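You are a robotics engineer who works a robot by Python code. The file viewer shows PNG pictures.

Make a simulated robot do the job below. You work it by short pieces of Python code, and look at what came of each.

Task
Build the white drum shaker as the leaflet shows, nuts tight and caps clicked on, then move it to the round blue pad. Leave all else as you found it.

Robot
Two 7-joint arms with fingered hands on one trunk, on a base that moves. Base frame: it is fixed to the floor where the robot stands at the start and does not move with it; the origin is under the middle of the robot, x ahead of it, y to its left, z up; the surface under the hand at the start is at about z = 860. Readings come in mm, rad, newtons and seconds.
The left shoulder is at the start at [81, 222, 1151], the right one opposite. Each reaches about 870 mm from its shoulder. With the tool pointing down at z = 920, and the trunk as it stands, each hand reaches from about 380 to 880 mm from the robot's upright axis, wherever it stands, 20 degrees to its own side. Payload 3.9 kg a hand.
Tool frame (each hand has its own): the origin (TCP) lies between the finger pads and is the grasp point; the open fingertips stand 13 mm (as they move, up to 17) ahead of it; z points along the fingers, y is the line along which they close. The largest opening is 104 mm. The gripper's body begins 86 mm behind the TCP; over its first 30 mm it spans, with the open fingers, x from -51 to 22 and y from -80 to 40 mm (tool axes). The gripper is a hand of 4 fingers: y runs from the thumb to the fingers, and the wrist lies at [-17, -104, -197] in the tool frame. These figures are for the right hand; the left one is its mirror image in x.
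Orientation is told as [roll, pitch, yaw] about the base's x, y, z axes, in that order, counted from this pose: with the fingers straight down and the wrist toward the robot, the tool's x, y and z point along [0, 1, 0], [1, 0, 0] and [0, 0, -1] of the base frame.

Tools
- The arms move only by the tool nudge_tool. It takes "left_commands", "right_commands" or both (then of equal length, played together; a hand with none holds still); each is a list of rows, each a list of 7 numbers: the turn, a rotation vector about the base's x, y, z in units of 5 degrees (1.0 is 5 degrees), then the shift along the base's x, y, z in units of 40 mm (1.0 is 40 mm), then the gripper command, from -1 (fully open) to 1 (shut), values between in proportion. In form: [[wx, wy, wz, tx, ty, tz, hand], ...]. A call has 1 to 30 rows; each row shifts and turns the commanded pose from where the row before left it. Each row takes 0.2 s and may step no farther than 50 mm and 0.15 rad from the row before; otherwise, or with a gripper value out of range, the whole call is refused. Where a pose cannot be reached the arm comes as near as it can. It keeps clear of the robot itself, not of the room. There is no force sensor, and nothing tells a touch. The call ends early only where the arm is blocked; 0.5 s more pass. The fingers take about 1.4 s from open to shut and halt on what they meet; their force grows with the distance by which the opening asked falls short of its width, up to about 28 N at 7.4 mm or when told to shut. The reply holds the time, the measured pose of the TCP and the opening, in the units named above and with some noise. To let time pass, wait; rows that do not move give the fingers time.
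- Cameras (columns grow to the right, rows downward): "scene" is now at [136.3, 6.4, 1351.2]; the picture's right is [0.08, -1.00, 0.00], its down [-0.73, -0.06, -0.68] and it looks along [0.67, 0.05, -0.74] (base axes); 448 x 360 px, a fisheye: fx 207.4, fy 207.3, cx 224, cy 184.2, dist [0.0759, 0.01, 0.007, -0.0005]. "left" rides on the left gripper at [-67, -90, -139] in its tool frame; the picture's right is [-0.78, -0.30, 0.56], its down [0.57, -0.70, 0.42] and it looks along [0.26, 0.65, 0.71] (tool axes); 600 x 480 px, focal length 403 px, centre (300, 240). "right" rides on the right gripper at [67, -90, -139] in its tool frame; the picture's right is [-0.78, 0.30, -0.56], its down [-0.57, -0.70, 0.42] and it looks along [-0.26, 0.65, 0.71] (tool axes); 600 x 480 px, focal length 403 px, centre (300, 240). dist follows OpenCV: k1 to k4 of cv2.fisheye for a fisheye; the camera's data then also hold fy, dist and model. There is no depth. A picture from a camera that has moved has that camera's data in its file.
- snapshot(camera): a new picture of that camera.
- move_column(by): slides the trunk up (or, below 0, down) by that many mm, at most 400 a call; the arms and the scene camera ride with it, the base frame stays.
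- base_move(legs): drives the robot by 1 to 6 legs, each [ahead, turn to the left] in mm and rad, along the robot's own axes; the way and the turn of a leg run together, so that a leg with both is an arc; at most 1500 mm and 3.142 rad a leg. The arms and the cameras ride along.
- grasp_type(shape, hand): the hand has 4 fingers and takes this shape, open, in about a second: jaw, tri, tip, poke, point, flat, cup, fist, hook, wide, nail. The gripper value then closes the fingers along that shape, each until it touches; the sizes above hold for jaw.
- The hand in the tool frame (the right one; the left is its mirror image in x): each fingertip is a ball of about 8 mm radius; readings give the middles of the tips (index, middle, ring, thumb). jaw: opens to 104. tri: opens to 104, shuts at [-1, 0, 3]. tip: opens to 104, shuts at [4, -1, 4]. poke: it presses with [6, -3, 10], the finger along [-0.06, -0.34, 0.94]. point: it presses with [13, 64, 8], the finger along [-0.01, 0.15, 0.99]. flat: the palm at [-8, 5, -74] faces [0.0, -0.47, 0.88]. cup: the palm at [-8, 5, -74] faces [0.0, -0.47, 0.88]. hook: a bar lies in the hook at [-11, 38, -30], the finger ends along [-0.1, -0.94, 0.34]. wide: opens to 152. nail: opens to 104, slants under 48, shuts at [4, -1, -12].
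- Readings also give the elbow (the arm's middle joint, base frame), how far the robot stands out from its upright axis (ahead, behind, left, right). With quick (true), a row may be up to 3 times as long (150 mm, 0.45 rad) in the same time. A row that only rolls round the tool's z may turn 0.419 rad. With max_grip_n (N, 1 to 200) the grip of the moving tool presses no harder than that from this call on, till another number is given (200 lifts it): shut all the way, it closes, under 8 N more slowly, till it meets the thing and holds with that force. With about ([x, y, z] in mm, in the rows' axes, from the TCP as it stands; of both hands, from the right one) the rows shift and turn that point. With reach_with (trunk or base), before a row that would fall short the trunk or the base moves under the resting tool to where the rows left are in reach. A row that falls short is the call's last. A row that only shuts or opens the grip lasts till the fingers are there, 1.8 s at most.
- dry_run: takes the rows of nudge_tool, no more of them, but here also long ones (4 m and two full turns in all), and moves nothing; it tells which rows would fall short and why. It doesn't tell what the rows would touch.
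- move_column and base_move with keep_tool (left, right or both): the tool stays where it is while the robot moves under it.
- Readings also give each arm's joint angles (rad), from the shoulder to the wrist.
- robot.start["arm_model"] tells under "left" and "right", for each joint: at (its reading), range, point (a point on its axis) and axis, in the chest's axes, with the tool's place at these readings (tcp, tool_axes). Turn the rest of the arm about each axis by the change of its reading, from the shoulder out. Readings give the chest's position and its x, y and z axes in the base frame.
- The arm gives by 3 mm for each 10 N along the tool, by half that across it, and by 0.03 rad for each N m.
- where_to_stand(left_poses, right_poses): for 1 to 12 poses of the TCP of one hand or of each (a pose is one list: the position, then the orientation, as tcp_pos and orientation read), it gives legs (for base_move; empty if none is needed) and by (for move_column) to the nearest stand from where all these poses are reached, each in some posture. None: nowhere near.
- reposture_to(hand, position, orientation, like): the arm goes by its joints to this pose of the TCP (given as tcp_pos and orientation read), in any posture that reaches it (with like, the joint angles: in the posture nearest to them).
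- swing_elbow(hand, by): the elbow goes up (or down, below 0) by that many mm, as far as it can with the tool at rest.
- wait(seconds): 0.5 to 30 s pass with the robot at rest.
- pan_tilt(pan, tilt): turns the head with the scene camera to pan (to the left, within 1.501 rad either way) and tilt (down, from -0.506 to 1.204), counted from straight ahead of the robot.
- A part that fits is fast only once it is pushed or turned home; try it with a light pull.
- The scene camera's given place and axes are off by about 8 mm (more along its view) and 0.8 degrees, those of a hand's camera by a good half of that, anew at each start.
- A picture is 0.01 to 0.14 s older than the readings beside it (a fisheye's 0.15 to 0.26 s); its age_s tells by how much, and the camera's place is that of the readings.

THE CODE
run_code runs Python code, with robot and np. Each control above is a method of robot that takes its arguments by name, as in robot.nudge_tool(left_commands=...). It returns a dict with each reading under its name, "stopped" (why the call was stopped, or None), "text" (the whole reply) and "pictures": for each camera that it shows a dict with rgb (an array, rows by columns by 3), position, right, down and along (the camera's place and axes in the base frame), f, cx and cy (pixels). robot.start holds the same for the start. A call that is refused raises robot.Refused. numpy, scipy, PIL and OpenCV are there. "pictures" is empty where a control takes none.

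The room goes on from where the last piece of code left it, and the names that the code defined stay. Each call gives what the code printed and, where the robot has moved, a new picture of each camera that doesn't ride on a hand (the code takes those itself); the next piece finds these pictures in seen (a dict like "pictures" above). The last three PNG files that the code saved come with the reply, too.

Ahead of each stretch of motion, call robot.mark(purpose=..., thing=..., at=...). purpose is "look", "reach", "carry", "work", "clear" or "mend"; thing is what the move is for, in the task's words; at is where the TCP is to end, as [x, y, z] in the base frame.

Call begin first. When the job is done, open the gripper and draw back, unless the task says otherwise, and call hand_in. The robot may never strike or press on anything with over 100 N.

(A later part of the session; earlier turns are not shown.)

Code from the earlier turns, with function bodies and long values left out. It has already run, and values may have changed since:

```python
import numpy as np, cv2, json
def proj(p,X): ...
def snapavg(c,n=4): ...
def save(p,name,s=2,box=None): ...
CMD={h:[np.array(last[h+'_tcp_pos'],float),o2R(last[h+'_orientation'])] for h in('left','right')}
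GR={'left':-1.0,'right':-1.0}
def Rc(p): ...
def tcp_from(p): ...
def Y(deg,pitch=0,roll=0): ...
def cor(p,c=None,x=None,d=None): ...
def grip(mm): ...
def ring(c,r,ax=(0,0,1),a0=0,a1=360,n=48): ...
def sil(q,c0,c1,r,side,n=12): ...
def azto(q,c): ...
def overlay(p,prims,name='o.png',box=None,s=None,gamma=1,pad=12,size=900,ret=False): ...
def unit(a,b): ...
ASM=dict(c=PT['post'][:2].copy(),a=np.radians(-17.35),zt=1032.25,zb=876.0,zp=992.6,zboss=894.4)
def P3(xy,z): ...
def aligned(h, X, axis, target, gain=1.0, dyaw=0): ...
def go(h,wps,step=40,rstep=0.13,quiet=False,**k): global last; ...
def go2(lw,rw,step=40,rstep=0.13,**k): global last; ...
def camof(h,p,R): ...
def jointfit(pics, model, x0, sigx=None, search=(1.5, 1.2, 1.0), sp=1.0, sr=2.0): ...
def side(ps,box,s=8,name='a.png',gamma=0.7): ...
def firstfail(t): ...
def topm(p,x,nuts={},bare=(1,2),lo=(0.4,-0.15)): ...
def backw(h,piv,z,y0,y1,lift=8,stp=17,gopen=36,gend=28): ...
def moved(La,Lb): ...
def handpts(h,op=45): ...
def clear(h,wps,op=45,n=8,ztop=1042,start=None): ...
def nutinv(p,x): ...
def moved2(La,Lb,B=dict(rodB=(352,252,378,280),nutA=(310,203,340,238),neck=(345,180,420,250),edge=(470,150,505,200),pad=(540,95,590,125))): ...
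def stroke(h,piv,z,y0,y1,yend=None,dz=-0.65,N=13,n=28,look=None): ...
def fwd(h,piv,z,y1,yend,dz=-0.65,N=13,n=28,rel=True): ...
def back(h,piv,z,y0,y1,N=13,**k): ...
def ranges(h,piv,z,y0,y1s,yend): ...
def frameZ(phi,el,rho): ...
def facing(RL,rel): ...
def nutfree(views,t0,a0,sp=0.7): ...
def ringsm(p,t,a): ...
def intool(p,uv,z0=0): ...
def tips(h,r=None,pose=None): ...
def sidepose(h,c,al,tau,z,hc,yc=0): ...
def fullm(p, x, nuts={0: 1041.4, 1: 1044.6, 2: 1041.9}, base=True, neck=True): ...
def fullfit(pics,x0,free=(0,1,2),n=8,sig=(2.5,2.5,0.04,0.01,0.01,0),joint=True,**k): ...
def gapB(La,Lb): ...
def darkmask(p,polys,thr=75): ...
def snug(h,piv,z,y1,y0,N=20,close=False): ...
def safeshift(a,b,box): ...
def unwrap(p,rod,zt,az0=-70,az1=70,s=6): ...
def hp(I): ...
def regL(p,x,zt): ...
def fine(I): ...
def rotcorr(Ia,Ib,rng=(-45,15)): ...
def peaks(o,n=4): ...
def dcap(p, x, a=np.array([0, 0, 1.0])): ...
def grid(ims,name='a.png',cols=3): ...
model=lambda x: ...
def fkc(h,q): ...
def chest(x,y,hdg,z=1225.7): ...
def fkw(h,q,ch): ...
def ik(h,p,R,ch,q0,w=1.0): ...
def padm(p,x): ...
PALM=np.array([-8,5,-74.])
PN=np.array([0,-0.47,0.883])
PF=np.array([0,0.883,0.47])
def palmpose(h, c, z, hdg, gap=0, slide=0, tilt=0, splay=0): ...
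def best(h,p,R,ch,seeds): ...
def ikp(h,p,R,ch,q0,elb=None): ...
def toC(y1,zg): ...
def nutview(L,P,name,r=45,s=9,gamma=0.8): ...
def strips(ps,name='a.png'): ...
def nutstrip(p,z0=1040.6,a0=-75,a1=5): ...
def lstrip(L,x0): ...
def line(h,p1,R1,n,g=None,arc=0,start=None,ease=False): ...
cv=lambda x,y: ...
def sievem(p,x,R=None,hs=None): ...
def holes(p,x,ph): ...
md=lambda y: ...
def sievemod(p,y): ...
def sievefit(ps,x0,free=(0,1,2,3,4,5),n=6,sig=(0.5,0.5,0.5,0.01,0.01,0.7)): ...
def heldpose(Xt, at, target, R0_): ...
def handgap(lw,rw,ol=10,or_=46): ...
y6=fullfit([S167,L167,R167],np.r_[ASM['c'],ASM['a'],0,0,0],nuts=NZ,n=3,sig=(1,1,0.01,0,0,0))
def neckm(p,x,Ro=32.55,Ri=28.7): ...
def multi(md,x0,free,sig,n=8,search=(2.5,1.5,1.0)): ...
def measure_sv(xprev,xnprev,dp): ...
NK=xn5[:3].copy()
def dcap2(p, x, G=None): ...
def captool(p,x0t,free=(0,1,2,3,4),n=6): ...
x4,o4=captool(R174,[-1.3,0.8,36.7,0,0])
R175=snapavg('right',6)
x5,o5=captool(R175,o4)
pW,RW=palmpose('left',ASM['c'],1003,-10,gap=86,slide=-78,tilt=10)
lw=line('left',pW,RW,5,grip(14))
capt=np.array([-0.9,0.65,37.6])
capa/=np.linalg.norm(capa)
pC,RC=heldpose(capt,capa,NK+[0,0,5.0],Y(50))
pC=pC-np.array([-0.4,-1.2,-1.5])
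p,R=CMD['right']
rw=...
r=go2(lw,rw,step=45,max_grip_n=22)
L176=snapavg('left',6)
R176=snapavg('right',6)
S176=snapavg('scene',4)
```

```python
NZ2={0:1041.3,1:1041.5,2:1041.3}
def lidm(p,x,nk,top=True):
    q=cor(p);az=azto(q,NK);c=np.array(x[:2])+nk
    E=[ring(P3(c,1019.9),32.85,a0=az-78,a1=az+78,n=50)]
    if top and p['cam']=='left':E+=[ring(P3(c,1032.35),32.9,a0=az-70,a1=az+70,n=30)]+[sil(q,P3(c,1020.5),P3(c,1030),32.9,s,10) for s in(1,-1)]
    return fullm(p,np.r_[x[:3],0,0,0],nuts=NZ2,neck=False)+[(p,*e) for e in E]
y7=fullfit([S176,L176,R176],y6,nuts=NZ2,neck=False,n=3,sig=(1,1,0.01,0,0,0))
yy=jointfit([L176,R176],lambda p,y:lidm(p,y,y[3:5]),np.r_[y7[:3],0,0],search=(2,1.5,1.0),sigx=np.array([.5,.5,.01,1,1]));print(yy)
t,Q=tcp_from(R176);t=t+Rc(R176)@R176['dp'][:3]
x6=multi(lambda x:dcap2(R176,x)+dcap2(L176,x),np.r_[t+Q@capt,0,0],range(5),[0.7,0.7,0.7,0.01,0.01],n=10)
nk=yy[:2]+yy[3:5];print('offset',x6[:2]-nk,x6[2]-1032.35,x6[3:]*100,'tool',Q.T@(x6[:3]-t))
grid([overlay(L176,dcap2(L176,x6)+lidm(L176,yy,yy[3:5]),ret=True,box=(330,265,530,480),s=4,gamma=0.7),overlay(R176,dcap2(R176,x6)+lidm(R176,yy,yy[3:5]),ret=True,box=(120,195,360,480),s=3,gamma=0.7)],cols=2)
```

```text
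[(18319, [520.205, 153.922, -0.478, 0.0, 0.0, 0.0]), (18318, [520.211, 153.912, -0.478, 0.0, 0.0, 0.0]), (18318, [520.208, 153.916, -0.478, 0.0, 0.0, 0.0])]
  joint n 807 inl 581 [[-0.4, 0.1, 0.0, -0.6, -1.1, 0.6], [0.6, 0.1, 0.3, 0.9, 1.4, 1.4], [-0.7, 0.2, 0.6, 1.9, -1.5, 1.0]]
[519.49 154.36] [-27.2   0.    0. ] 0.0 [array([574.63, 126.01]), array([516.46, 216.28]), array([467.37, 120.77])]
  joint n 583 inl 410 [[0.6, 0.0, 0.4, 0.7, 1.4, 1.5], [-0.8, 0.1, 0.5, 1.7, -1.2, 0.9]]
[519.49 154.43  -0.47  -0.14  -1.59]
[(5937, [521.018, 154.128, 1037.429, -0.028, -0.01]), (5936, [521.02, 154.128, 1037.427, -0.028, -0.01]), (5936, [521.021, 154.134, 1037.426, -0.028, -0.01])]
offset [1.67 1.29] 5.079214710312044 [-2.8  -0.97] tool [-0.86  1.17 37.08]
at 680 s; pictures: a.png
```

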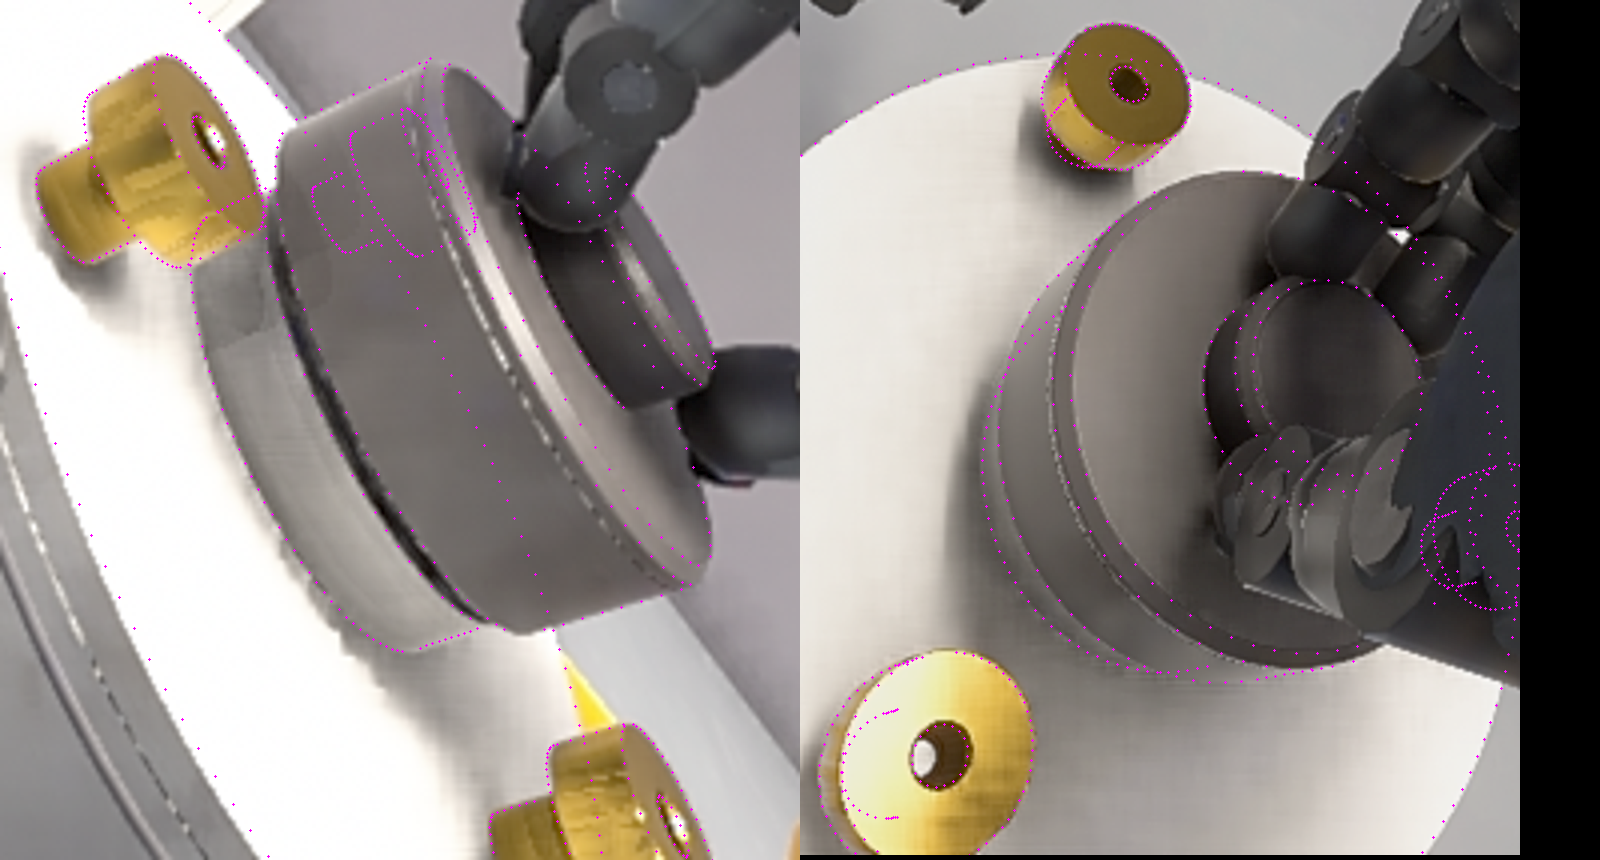

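```python
nk=(nk+NK[:2])/2
p1,R1=aligned('right',x6[:3],unit(x6[3],x6[4]),P3(nk,1032.35+1.5),gain=0.95)
r=go('right',[(p1,R1,1)],max_grip_n=22);print(r['right_fingertips'])
def measure_cap(xg,name='a.png'):
    L=snapavg('left',6);R=snapavg('right',6)
    for k in('position','right','down','along'):L[k]=L176[k]
    L['dp']=L176['dp'].copy();R['dp']=R176['dp'].copy()
    jointfit([R],lambda p,y:lidm(p,yy,yy[3:5]),np.zeros(1),sigx=np.ones(1),search=(5,3,1.5,1.0),sp=2.0,sr=3.0)
    x=multi(lambda x:dcap2(R,x)+dcap2(L,x),xg,range(5),[0.7,0.7,0.9,0.01,0.01],n=12)
    t,Q=tcp_from(R);t=t+Rc(R)@R['dp'][:3]
    print('offset',x[:2]-nk,'bottom over neck top %.2f over lid %.2f'%(x[2]-1032.35,x[2]-1019.9),'tilt',x[3:]*100,'tool',Q.T@(x[:3]-t),'tcp',t)
    grid([overlay(L,dcap2(L,x)+lidm(L,yy,yy[3:5],top=False)[-1:],ret=True,box=(330,265,530,480),s=4,gamma=0.7),overlay(R,dcap2(R,x)+lidm(R,yy,yy[3:5]),ret=True,box=(120,195,360,480),s=3,gamma=0.7)],name,cols=2)
    return L,R,x
L177,R177,x7=measure_cap(np.r_[nk,1033.85,0,0])
```

```text
right pos [ 517.2  152.6 1071.2] ori [0.014, 0.029, 0.873] open 22.1 err [-1.2  -0.71 -1.68] rerr 0.002
[[7.6, 18.5, 3.7], [-10.3, 18.8, 3.3], [-30.0, -4.9, -64.1], [-0.2, -20.0, 1.7]]
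  joint n 275 inl 193 [[-2.5, 0.0, 1.6, 2.6, 1.8, -1.5]]
[(5616, [520.157, 153.098, 1033.943, -0.009, -0.003]), (5616, [520.163, 153.096, 1033.943, -0.009, -0.003]), (5615, [520.167, 153.094, 1033.939, -0.009, -0.003])]
offset [0.71 0.29] bottom over neck top 1.59 over lid 14.04 tilt [-0.86 -0.26] tool [-1.31  1.28 36.32] tcp [ 519.34  153.41 1070.3 ]
at 680 s; pictures: scene, a.png
```

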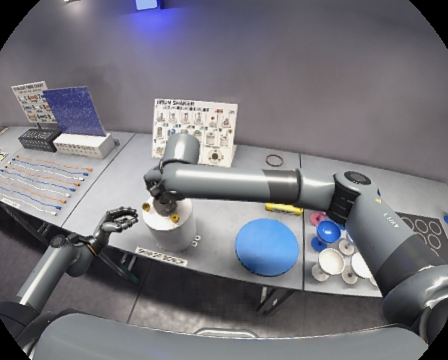

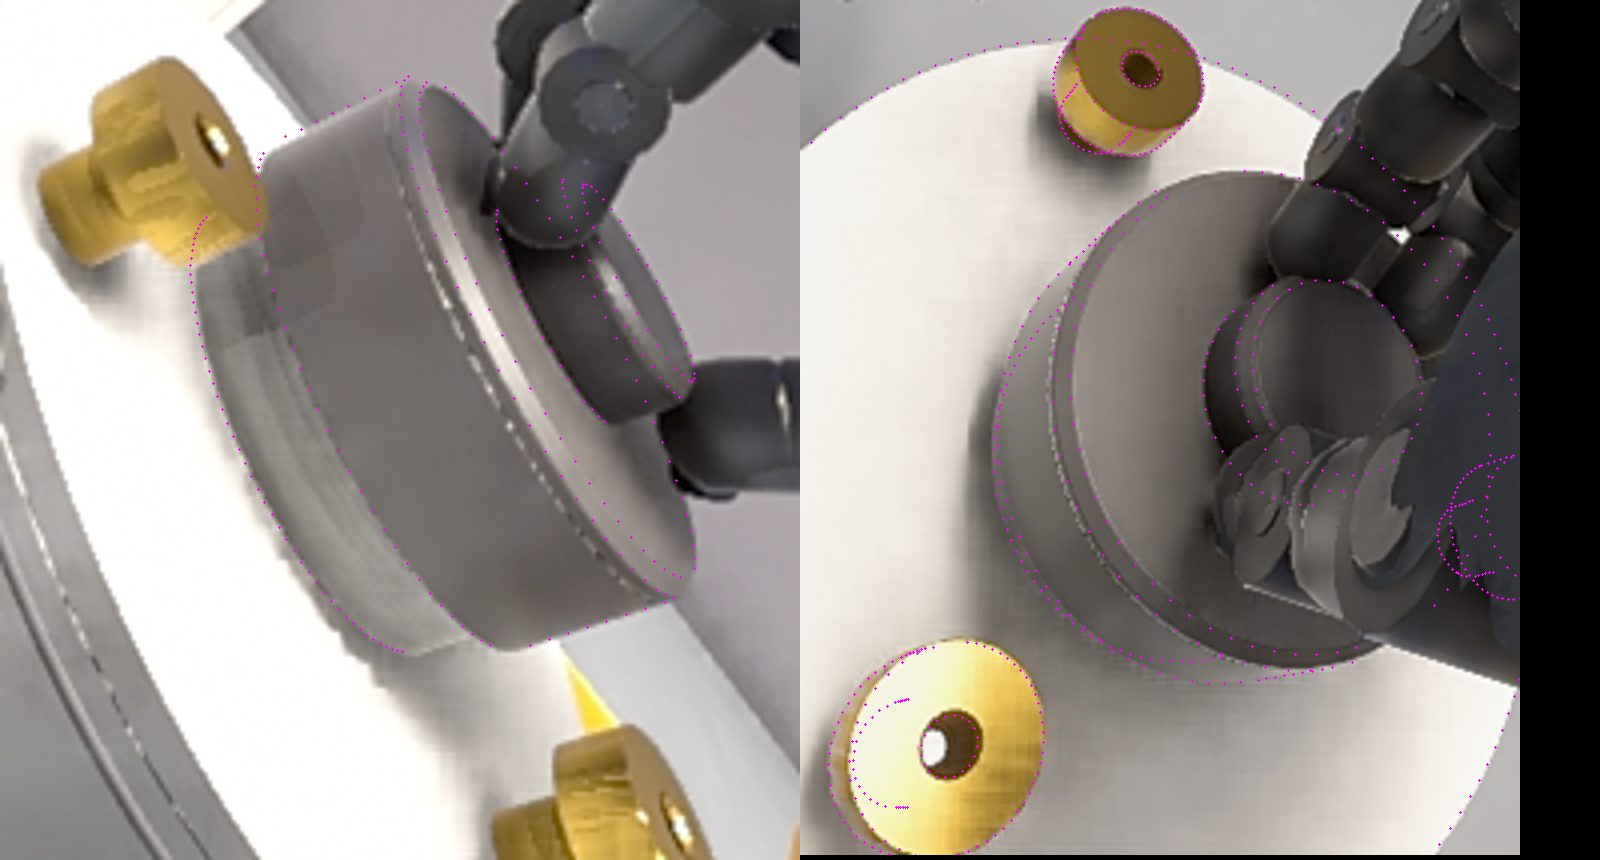

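```python
p1,R1=aligned('right',x7[:3]-[0.25,0.1,0],unit(x7[3],x7[4]),P3(nk,1033.2),gain=0.7)
r=go('right',[(p1,R1,1),(p1+[0,0,-6.3],R1,1,2.2)],max_grip_n=22);print(r['right_fingertips'])
L178,R178,x8=measure_cap(np.r_[nk,1027.5,0,0])
```

```text
right pos [ 517.   152.6 1063.5] ori [0.014, 0.029, 0.873] open 22.1 err [-1.18 -0.58 -2.34] rerr 0.007
[[7.6, 18.5, 3.7], [-10.3, 18.8, 3.3], [-30.0, -4.9, -64.1], [-0.2, -20.0, 1.7]]
  joint n 251 inl 188 [[-1.1, -1.1, 1.1, 2.0, -1.4, 0.8]]
[(5393, [520.005, 152.944, 1026.5, -0.008, -0.004]), (5387, [520.0, 152.963, 1026.442, -0.007, -0.005]), (5385, [519.992, 152.97, 1026.423, -0.006, -0.005])]
offset [0.55 0.14] bottom over neck top -5.85 over lid 6.60 tilt [-0.79 -0.36] tool [-0.75  1.09 36.63] tcp [ 519.74  153.06 1063.16]
at 681 s; pictures: scene, a.png
```

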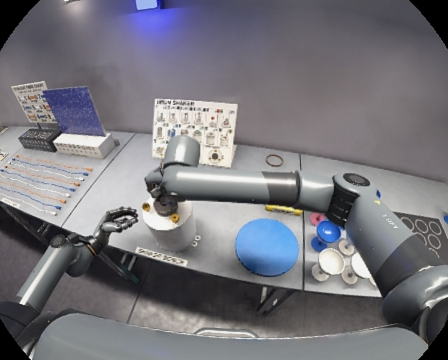

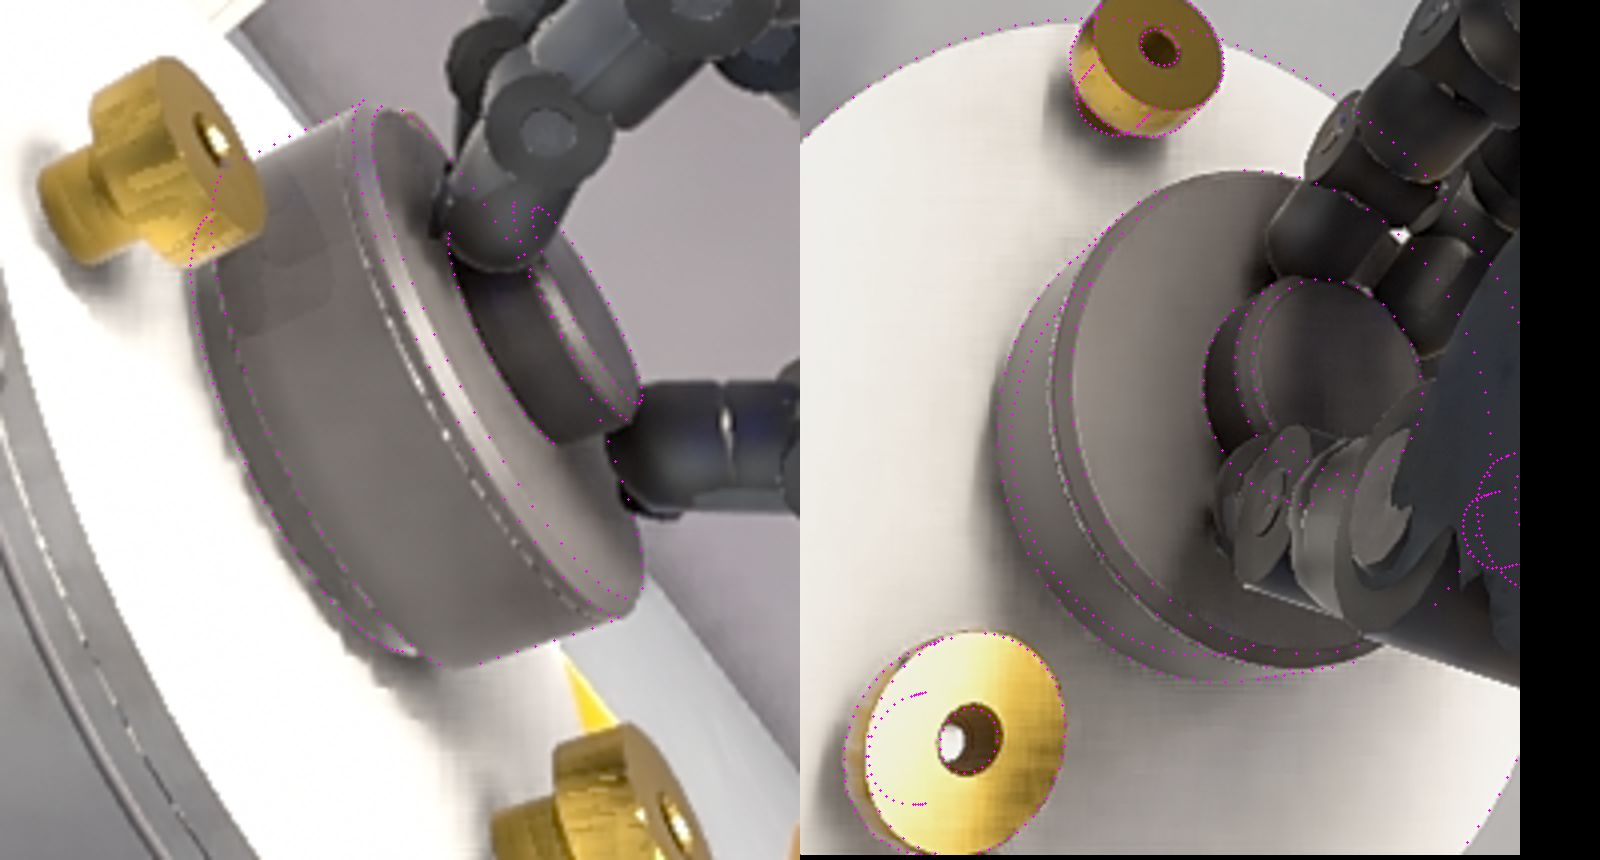

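```python
robot.mark(purpose='work',thing='dark cap',at=P3(nk,1056.5).tolist())
p,R=CMD['right'];pz0=p.copy()
r=go('right',[(p+[0,0,-9],R,1,2.3)],max_grip_n=22);print(r['right_fingertips'])
L179,R179,x9=measure_cap(np.r_[nk,1022,0,0])
```

```text
right pos [ 517.7  153.  1057.6] ori [0.015, 0.033, 0.874] open 22.2 err [-0.48 -0.18  0.76] rerr 0.003
[[7.6, 18.5, 3.7], [-10.3, 18.8, 3.3], [-30.0, -4.9, -64.1], [-0.2, -20.0, 1.7]]
  joint n 264 inl 179 [[-1.9, 0.2, 1.9, 4.6, 3.2, 2.1]]
[(6110, [519.338, 153.072, 1021.342, -0.003, -0.002]), (6106, [519.347, 153.088, 1021.298, -0.003, -0.003]), (6105, [519.346, 153.087, 1021.297, -0.003, -0.003])]
offset [-0.11  0.27] bottom over neck top -11.01 over lid 1.44 tilt [-0.34 -0.18] tool [-1.22  2.1  36.05] tcp [ 518.18  152.87 1057.46]
at 683 s; pictures: scene, a.png
```

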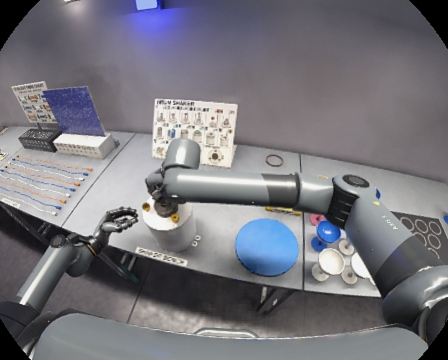

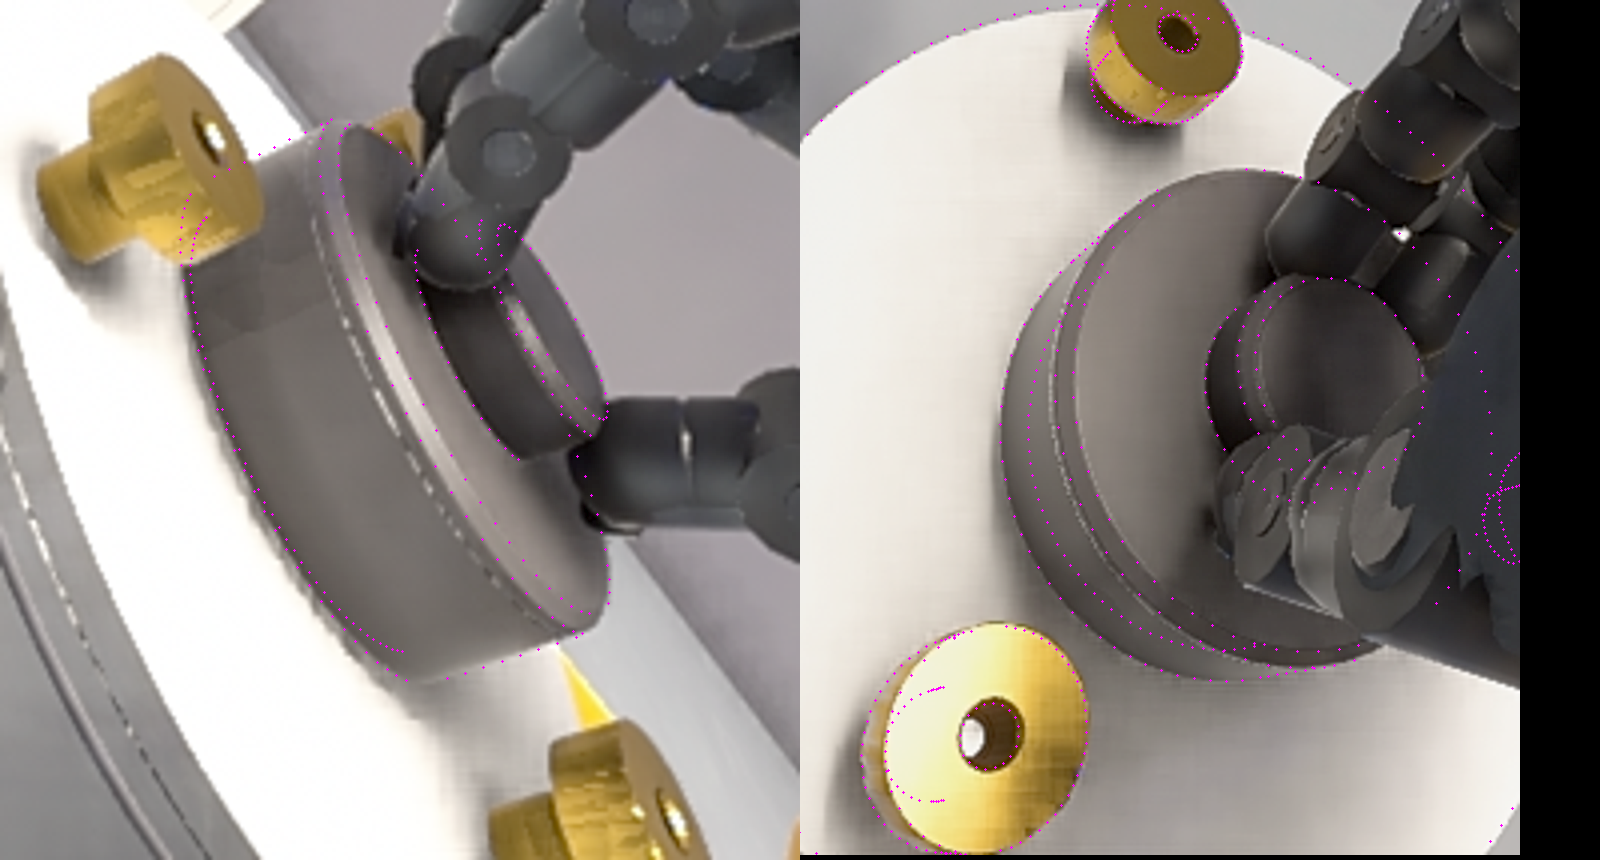

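```python
r=go('right',[(pz0+[0,0,-17],R,1,2.0)],max_grip_n=22);print(r['right_fingertips'])
L180,R180,x10=measure_cap(np.r_[nk,1020.6,0,0]);side([L179,L180],(365,280,495,445),s=6,name='b.png',gamma=0.6)
```

```text
right pos [ 518.1  153.7 1057.2] ori [0.014, 0.024, 0.875] open 22.7 err [-0.08  0.52  8.36] rerr 0.012
[[8.3, 18.2, 3.7], [-11.9, 18.7, 2.7], [-30.0, -4.9, -64.1], [0.0, -21.6, 2.1]]
  joint n 262 inl 197 [[-2.1, -0.8, 2.6, 1.9, -2.6, -1.4]]
[(5732, [519.024, 153.419, 1020.034, 0.002, -0.001]), (5726, [519.027, 153.423, 1020.035, 0.001, -0.001]), (5726, [519.025, 153.423, 1020.042, 0.001, -0.001])]
offset [-0.43  0.61] bottom over neck top -12.32 over lid 0.13 tilt [ 0.16 -0.09] tool [-0.89  0.7  36.24] tcp [ 518.82  153.81 1056.29]
at 684 s; pictures: scene, a.png, b.png
```

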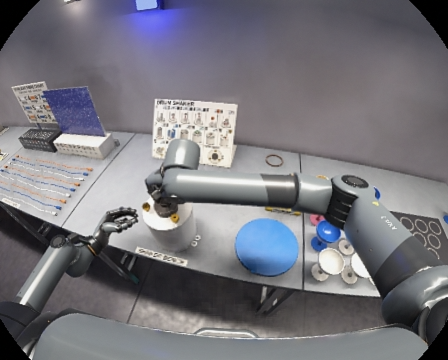

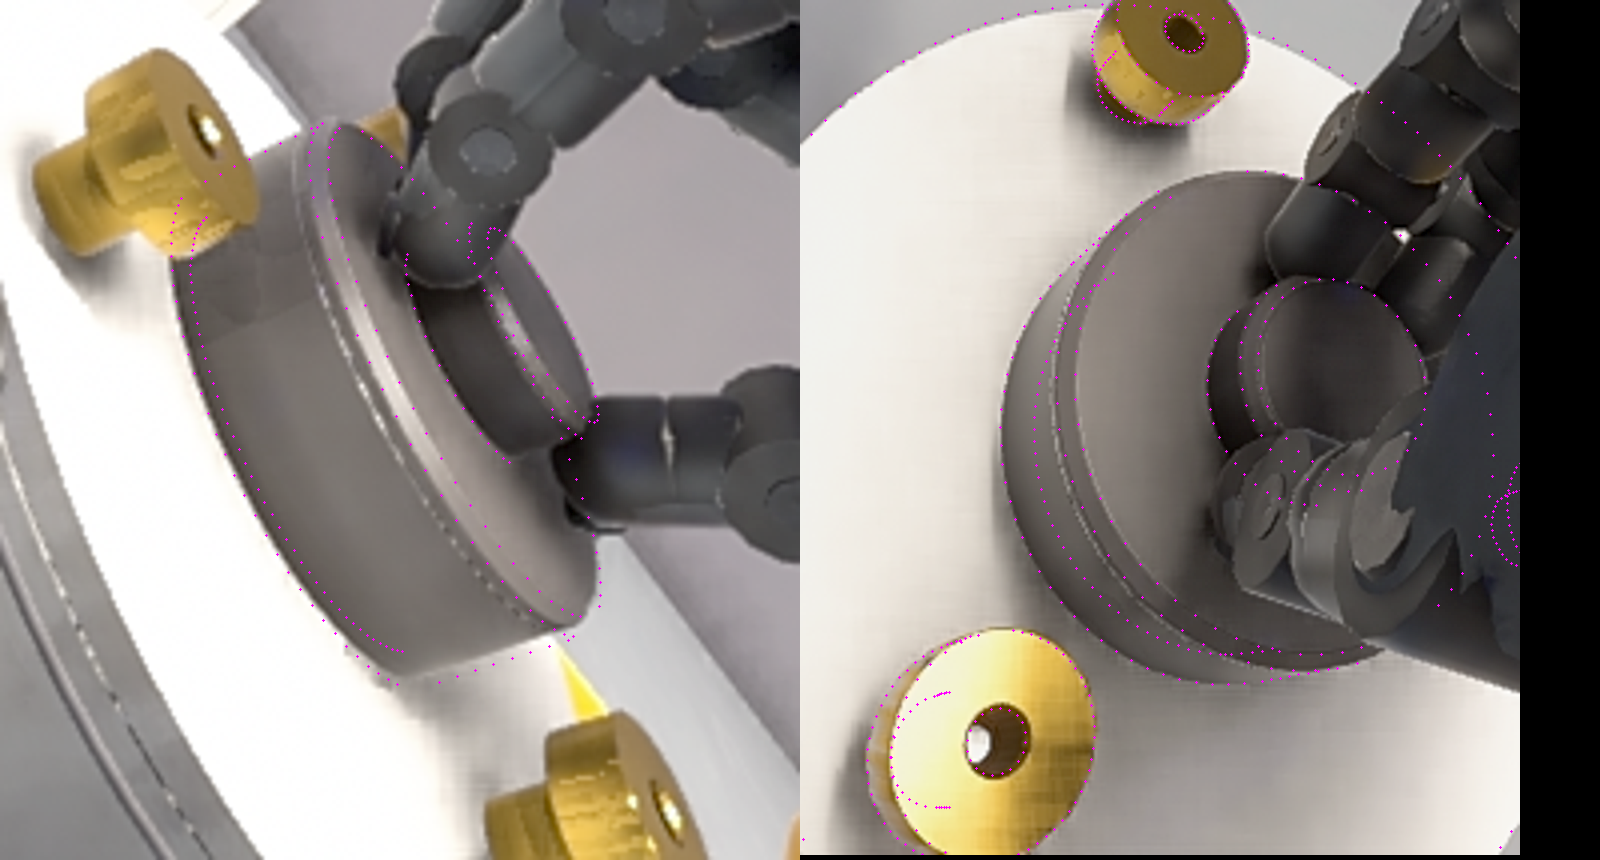

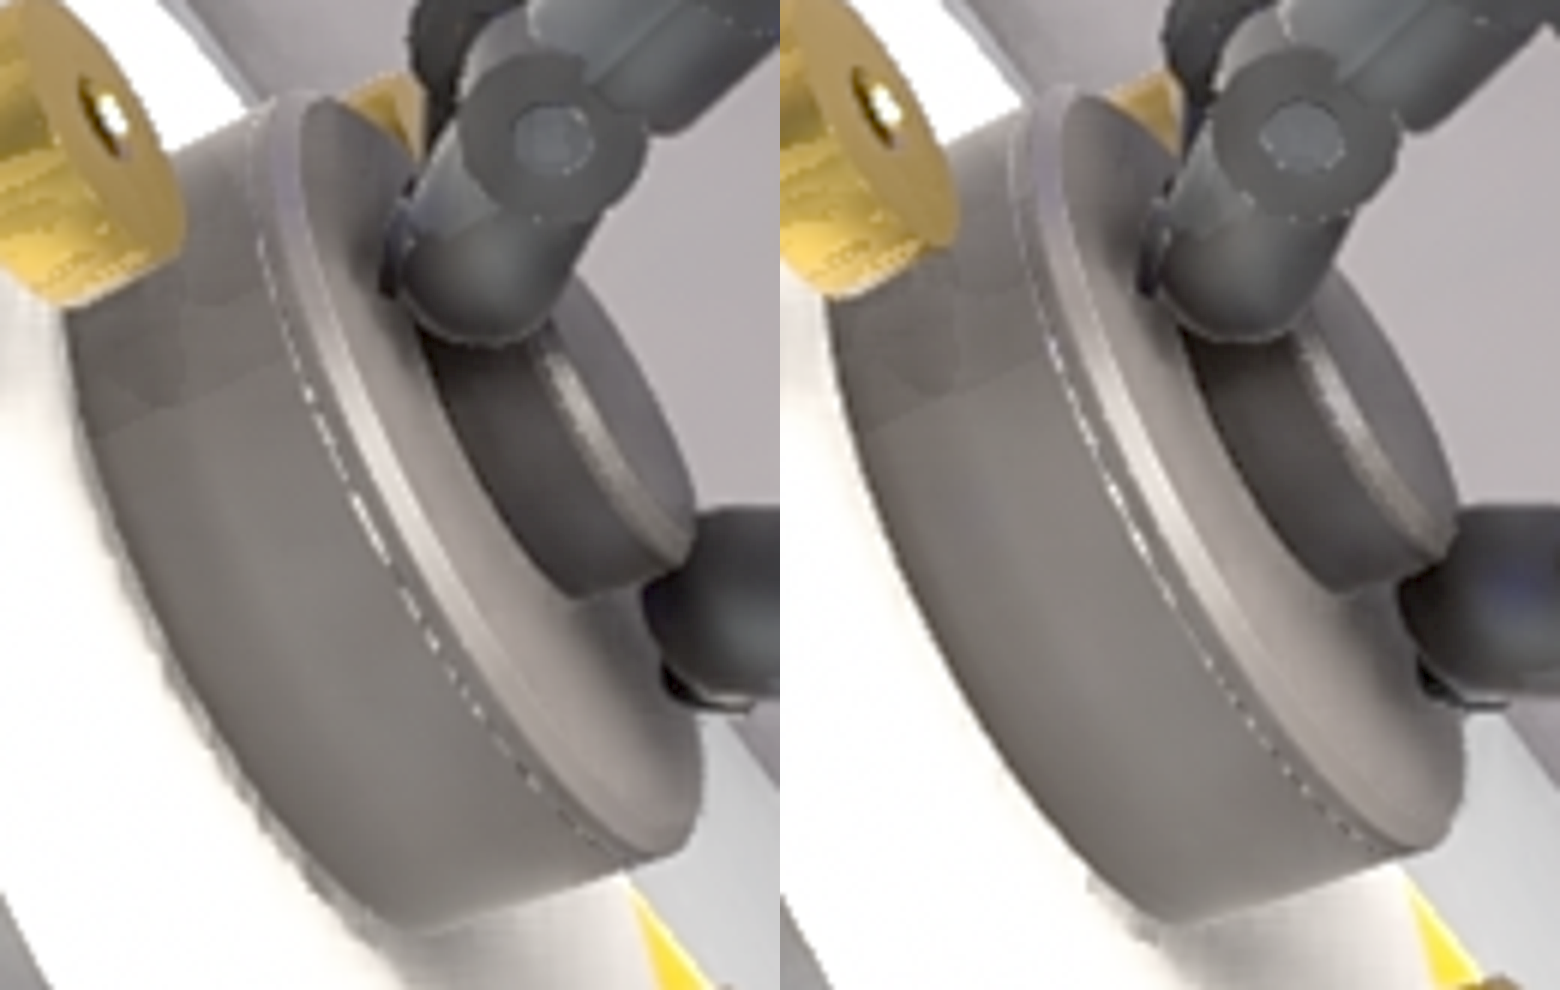

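```python
r=go('right',[(np.r_[pz0[:2]+[0.3,0.3],1059.0],R,1,3.5),(np.r_[pz0[:2]+[0.3,0.3],1061.8],R,1,1.4)],max_grip_n=22);print(r['right_fingertips'])
L181,R181,x11=measure_cap(np.r_[nk,1020.3,0,0]);side([L180,L181],(365,280,495,445),s=6,name='b.png',gamma=0.6)
```

```text
right pos [ 517.8  153.8 1058. ] ori [0.013, 0.037, 0.873] open 22.4 err [-0.68  0.32 -3.8 ] rerr 0.003
[[8.0, 19.5, 4.0], [-10.9, 19.2, 3.5], [-30.0, -4.9, -64.1], [0.4, -20.0, 1.6]]
  joint n 259 inl 184 [[-1.0, -0.4, 1.8, 2.4, 0.3, 1.3]]
[(6101, [518.949, 153.386, 1020.64, -0.005, -0.008]), (6100, [518.953, 153.389, 1020.634, -0.005, -0.008]), (6100, [518.954, 153.412, 1020.623, -0.004, -0.007])]
offset [-0.5   0.58] bottom over neck top -11.71 over lid 0.74 tilt [-0.52 -0.76] tool [-1.01  1.43 36.54] tcp [ 518.52  153.66 1057.22]
at 685 s; pictures: scene, a.png, b.png
```

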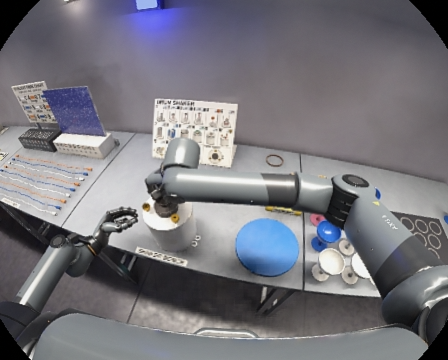

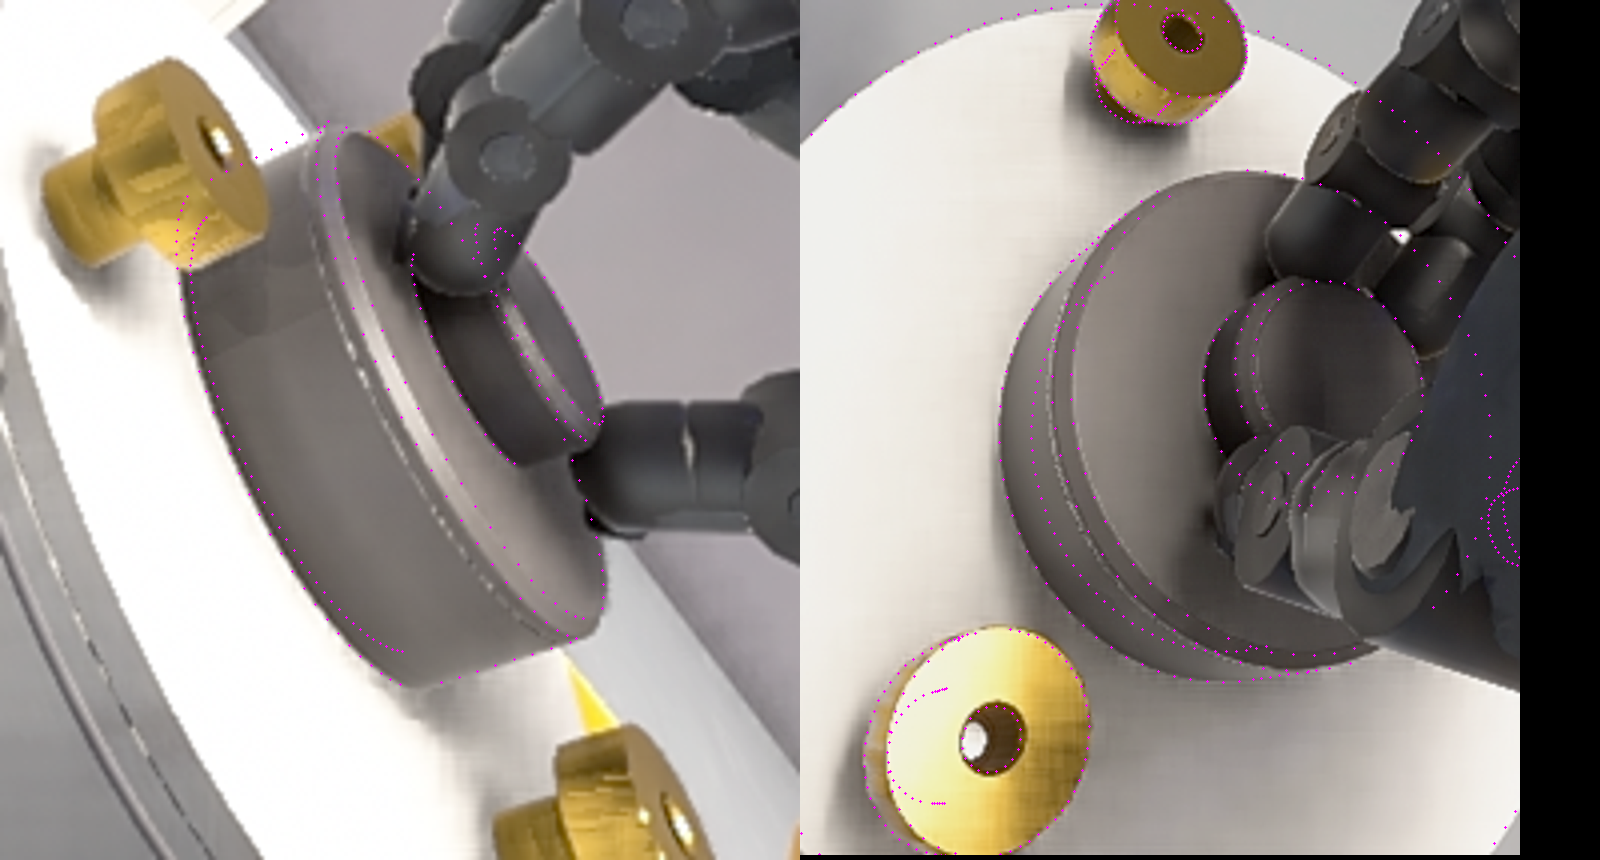

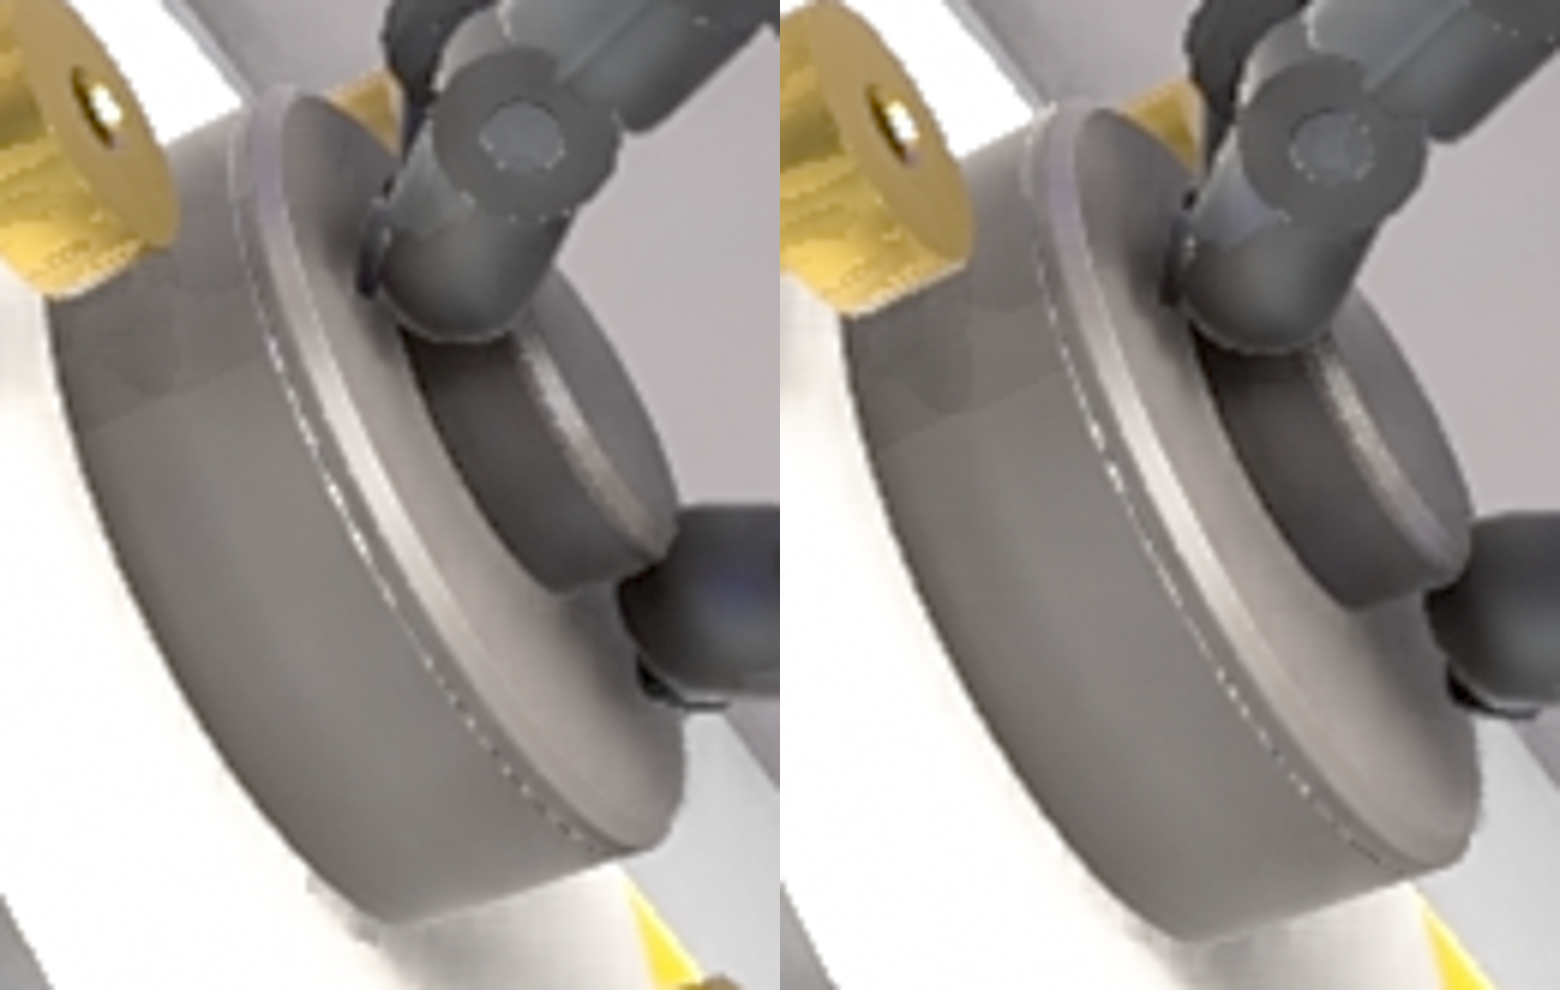

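```python
p,R=CMD['right'];pn=np.r_[p[:2],1059.3]
robot.mark(purpose='clear',thing='dark cap',at=(pn+[0,0,26]).tolist())
r=go('right',[(pn,R,grip(44)),(pn,R,grip(44)),(pn+[0,0,10],R,grip(50)),(pn+[0,0,28],R,grip(60))],max_grip_n=22)
L182=snapavg('left',6)
robot.mark(purpose='reach',thing='white drum shaker',at=palmpose('left',ASM['c'],955,0)[0].tolist())
last=robot.grasp_type(shape='cup',hand='left');GR['left']=-1;print(last['left_fingertips'],last['left_opening'],last['left_tcp_pos'])
L183=snapavg('left',4);R183=snapavg('right',4);S183=snapavg('scene',5)
save(L183,'a.png',s=1.7);save(R183,'b.png',s=2);save(S183,'c.png',s=6,box=(60,150,230,280))
F=np.array(last['left_fingertips'])-PALM*[-1,1,1];print(np.c_[F[:,0],F@PF,F@PN].round(1))
```

```text
right pos [ 517.8  152.6 1086.1] ori [0.016, 0.033, 0.874] open 51.3 err [-0.68 -0.88 -1.2 ] rerr 0.003
[[-16.8, 97.3, -26.0], [10.1, 103.1, -16.3], [37.6, 93.5, -19.3], [-55.0, 37.3, -33.5]] 47.4 [491.9, 258.5, 1019.3]
[[-24.8 104.1  -1. ]
 [  2.1 113.7   4.8]
 [ 29.6 103.9   6.7]
 [-63.   47.6  20.6]]
at 687 s; pictures: scene, a.png, b.png, c.png
```

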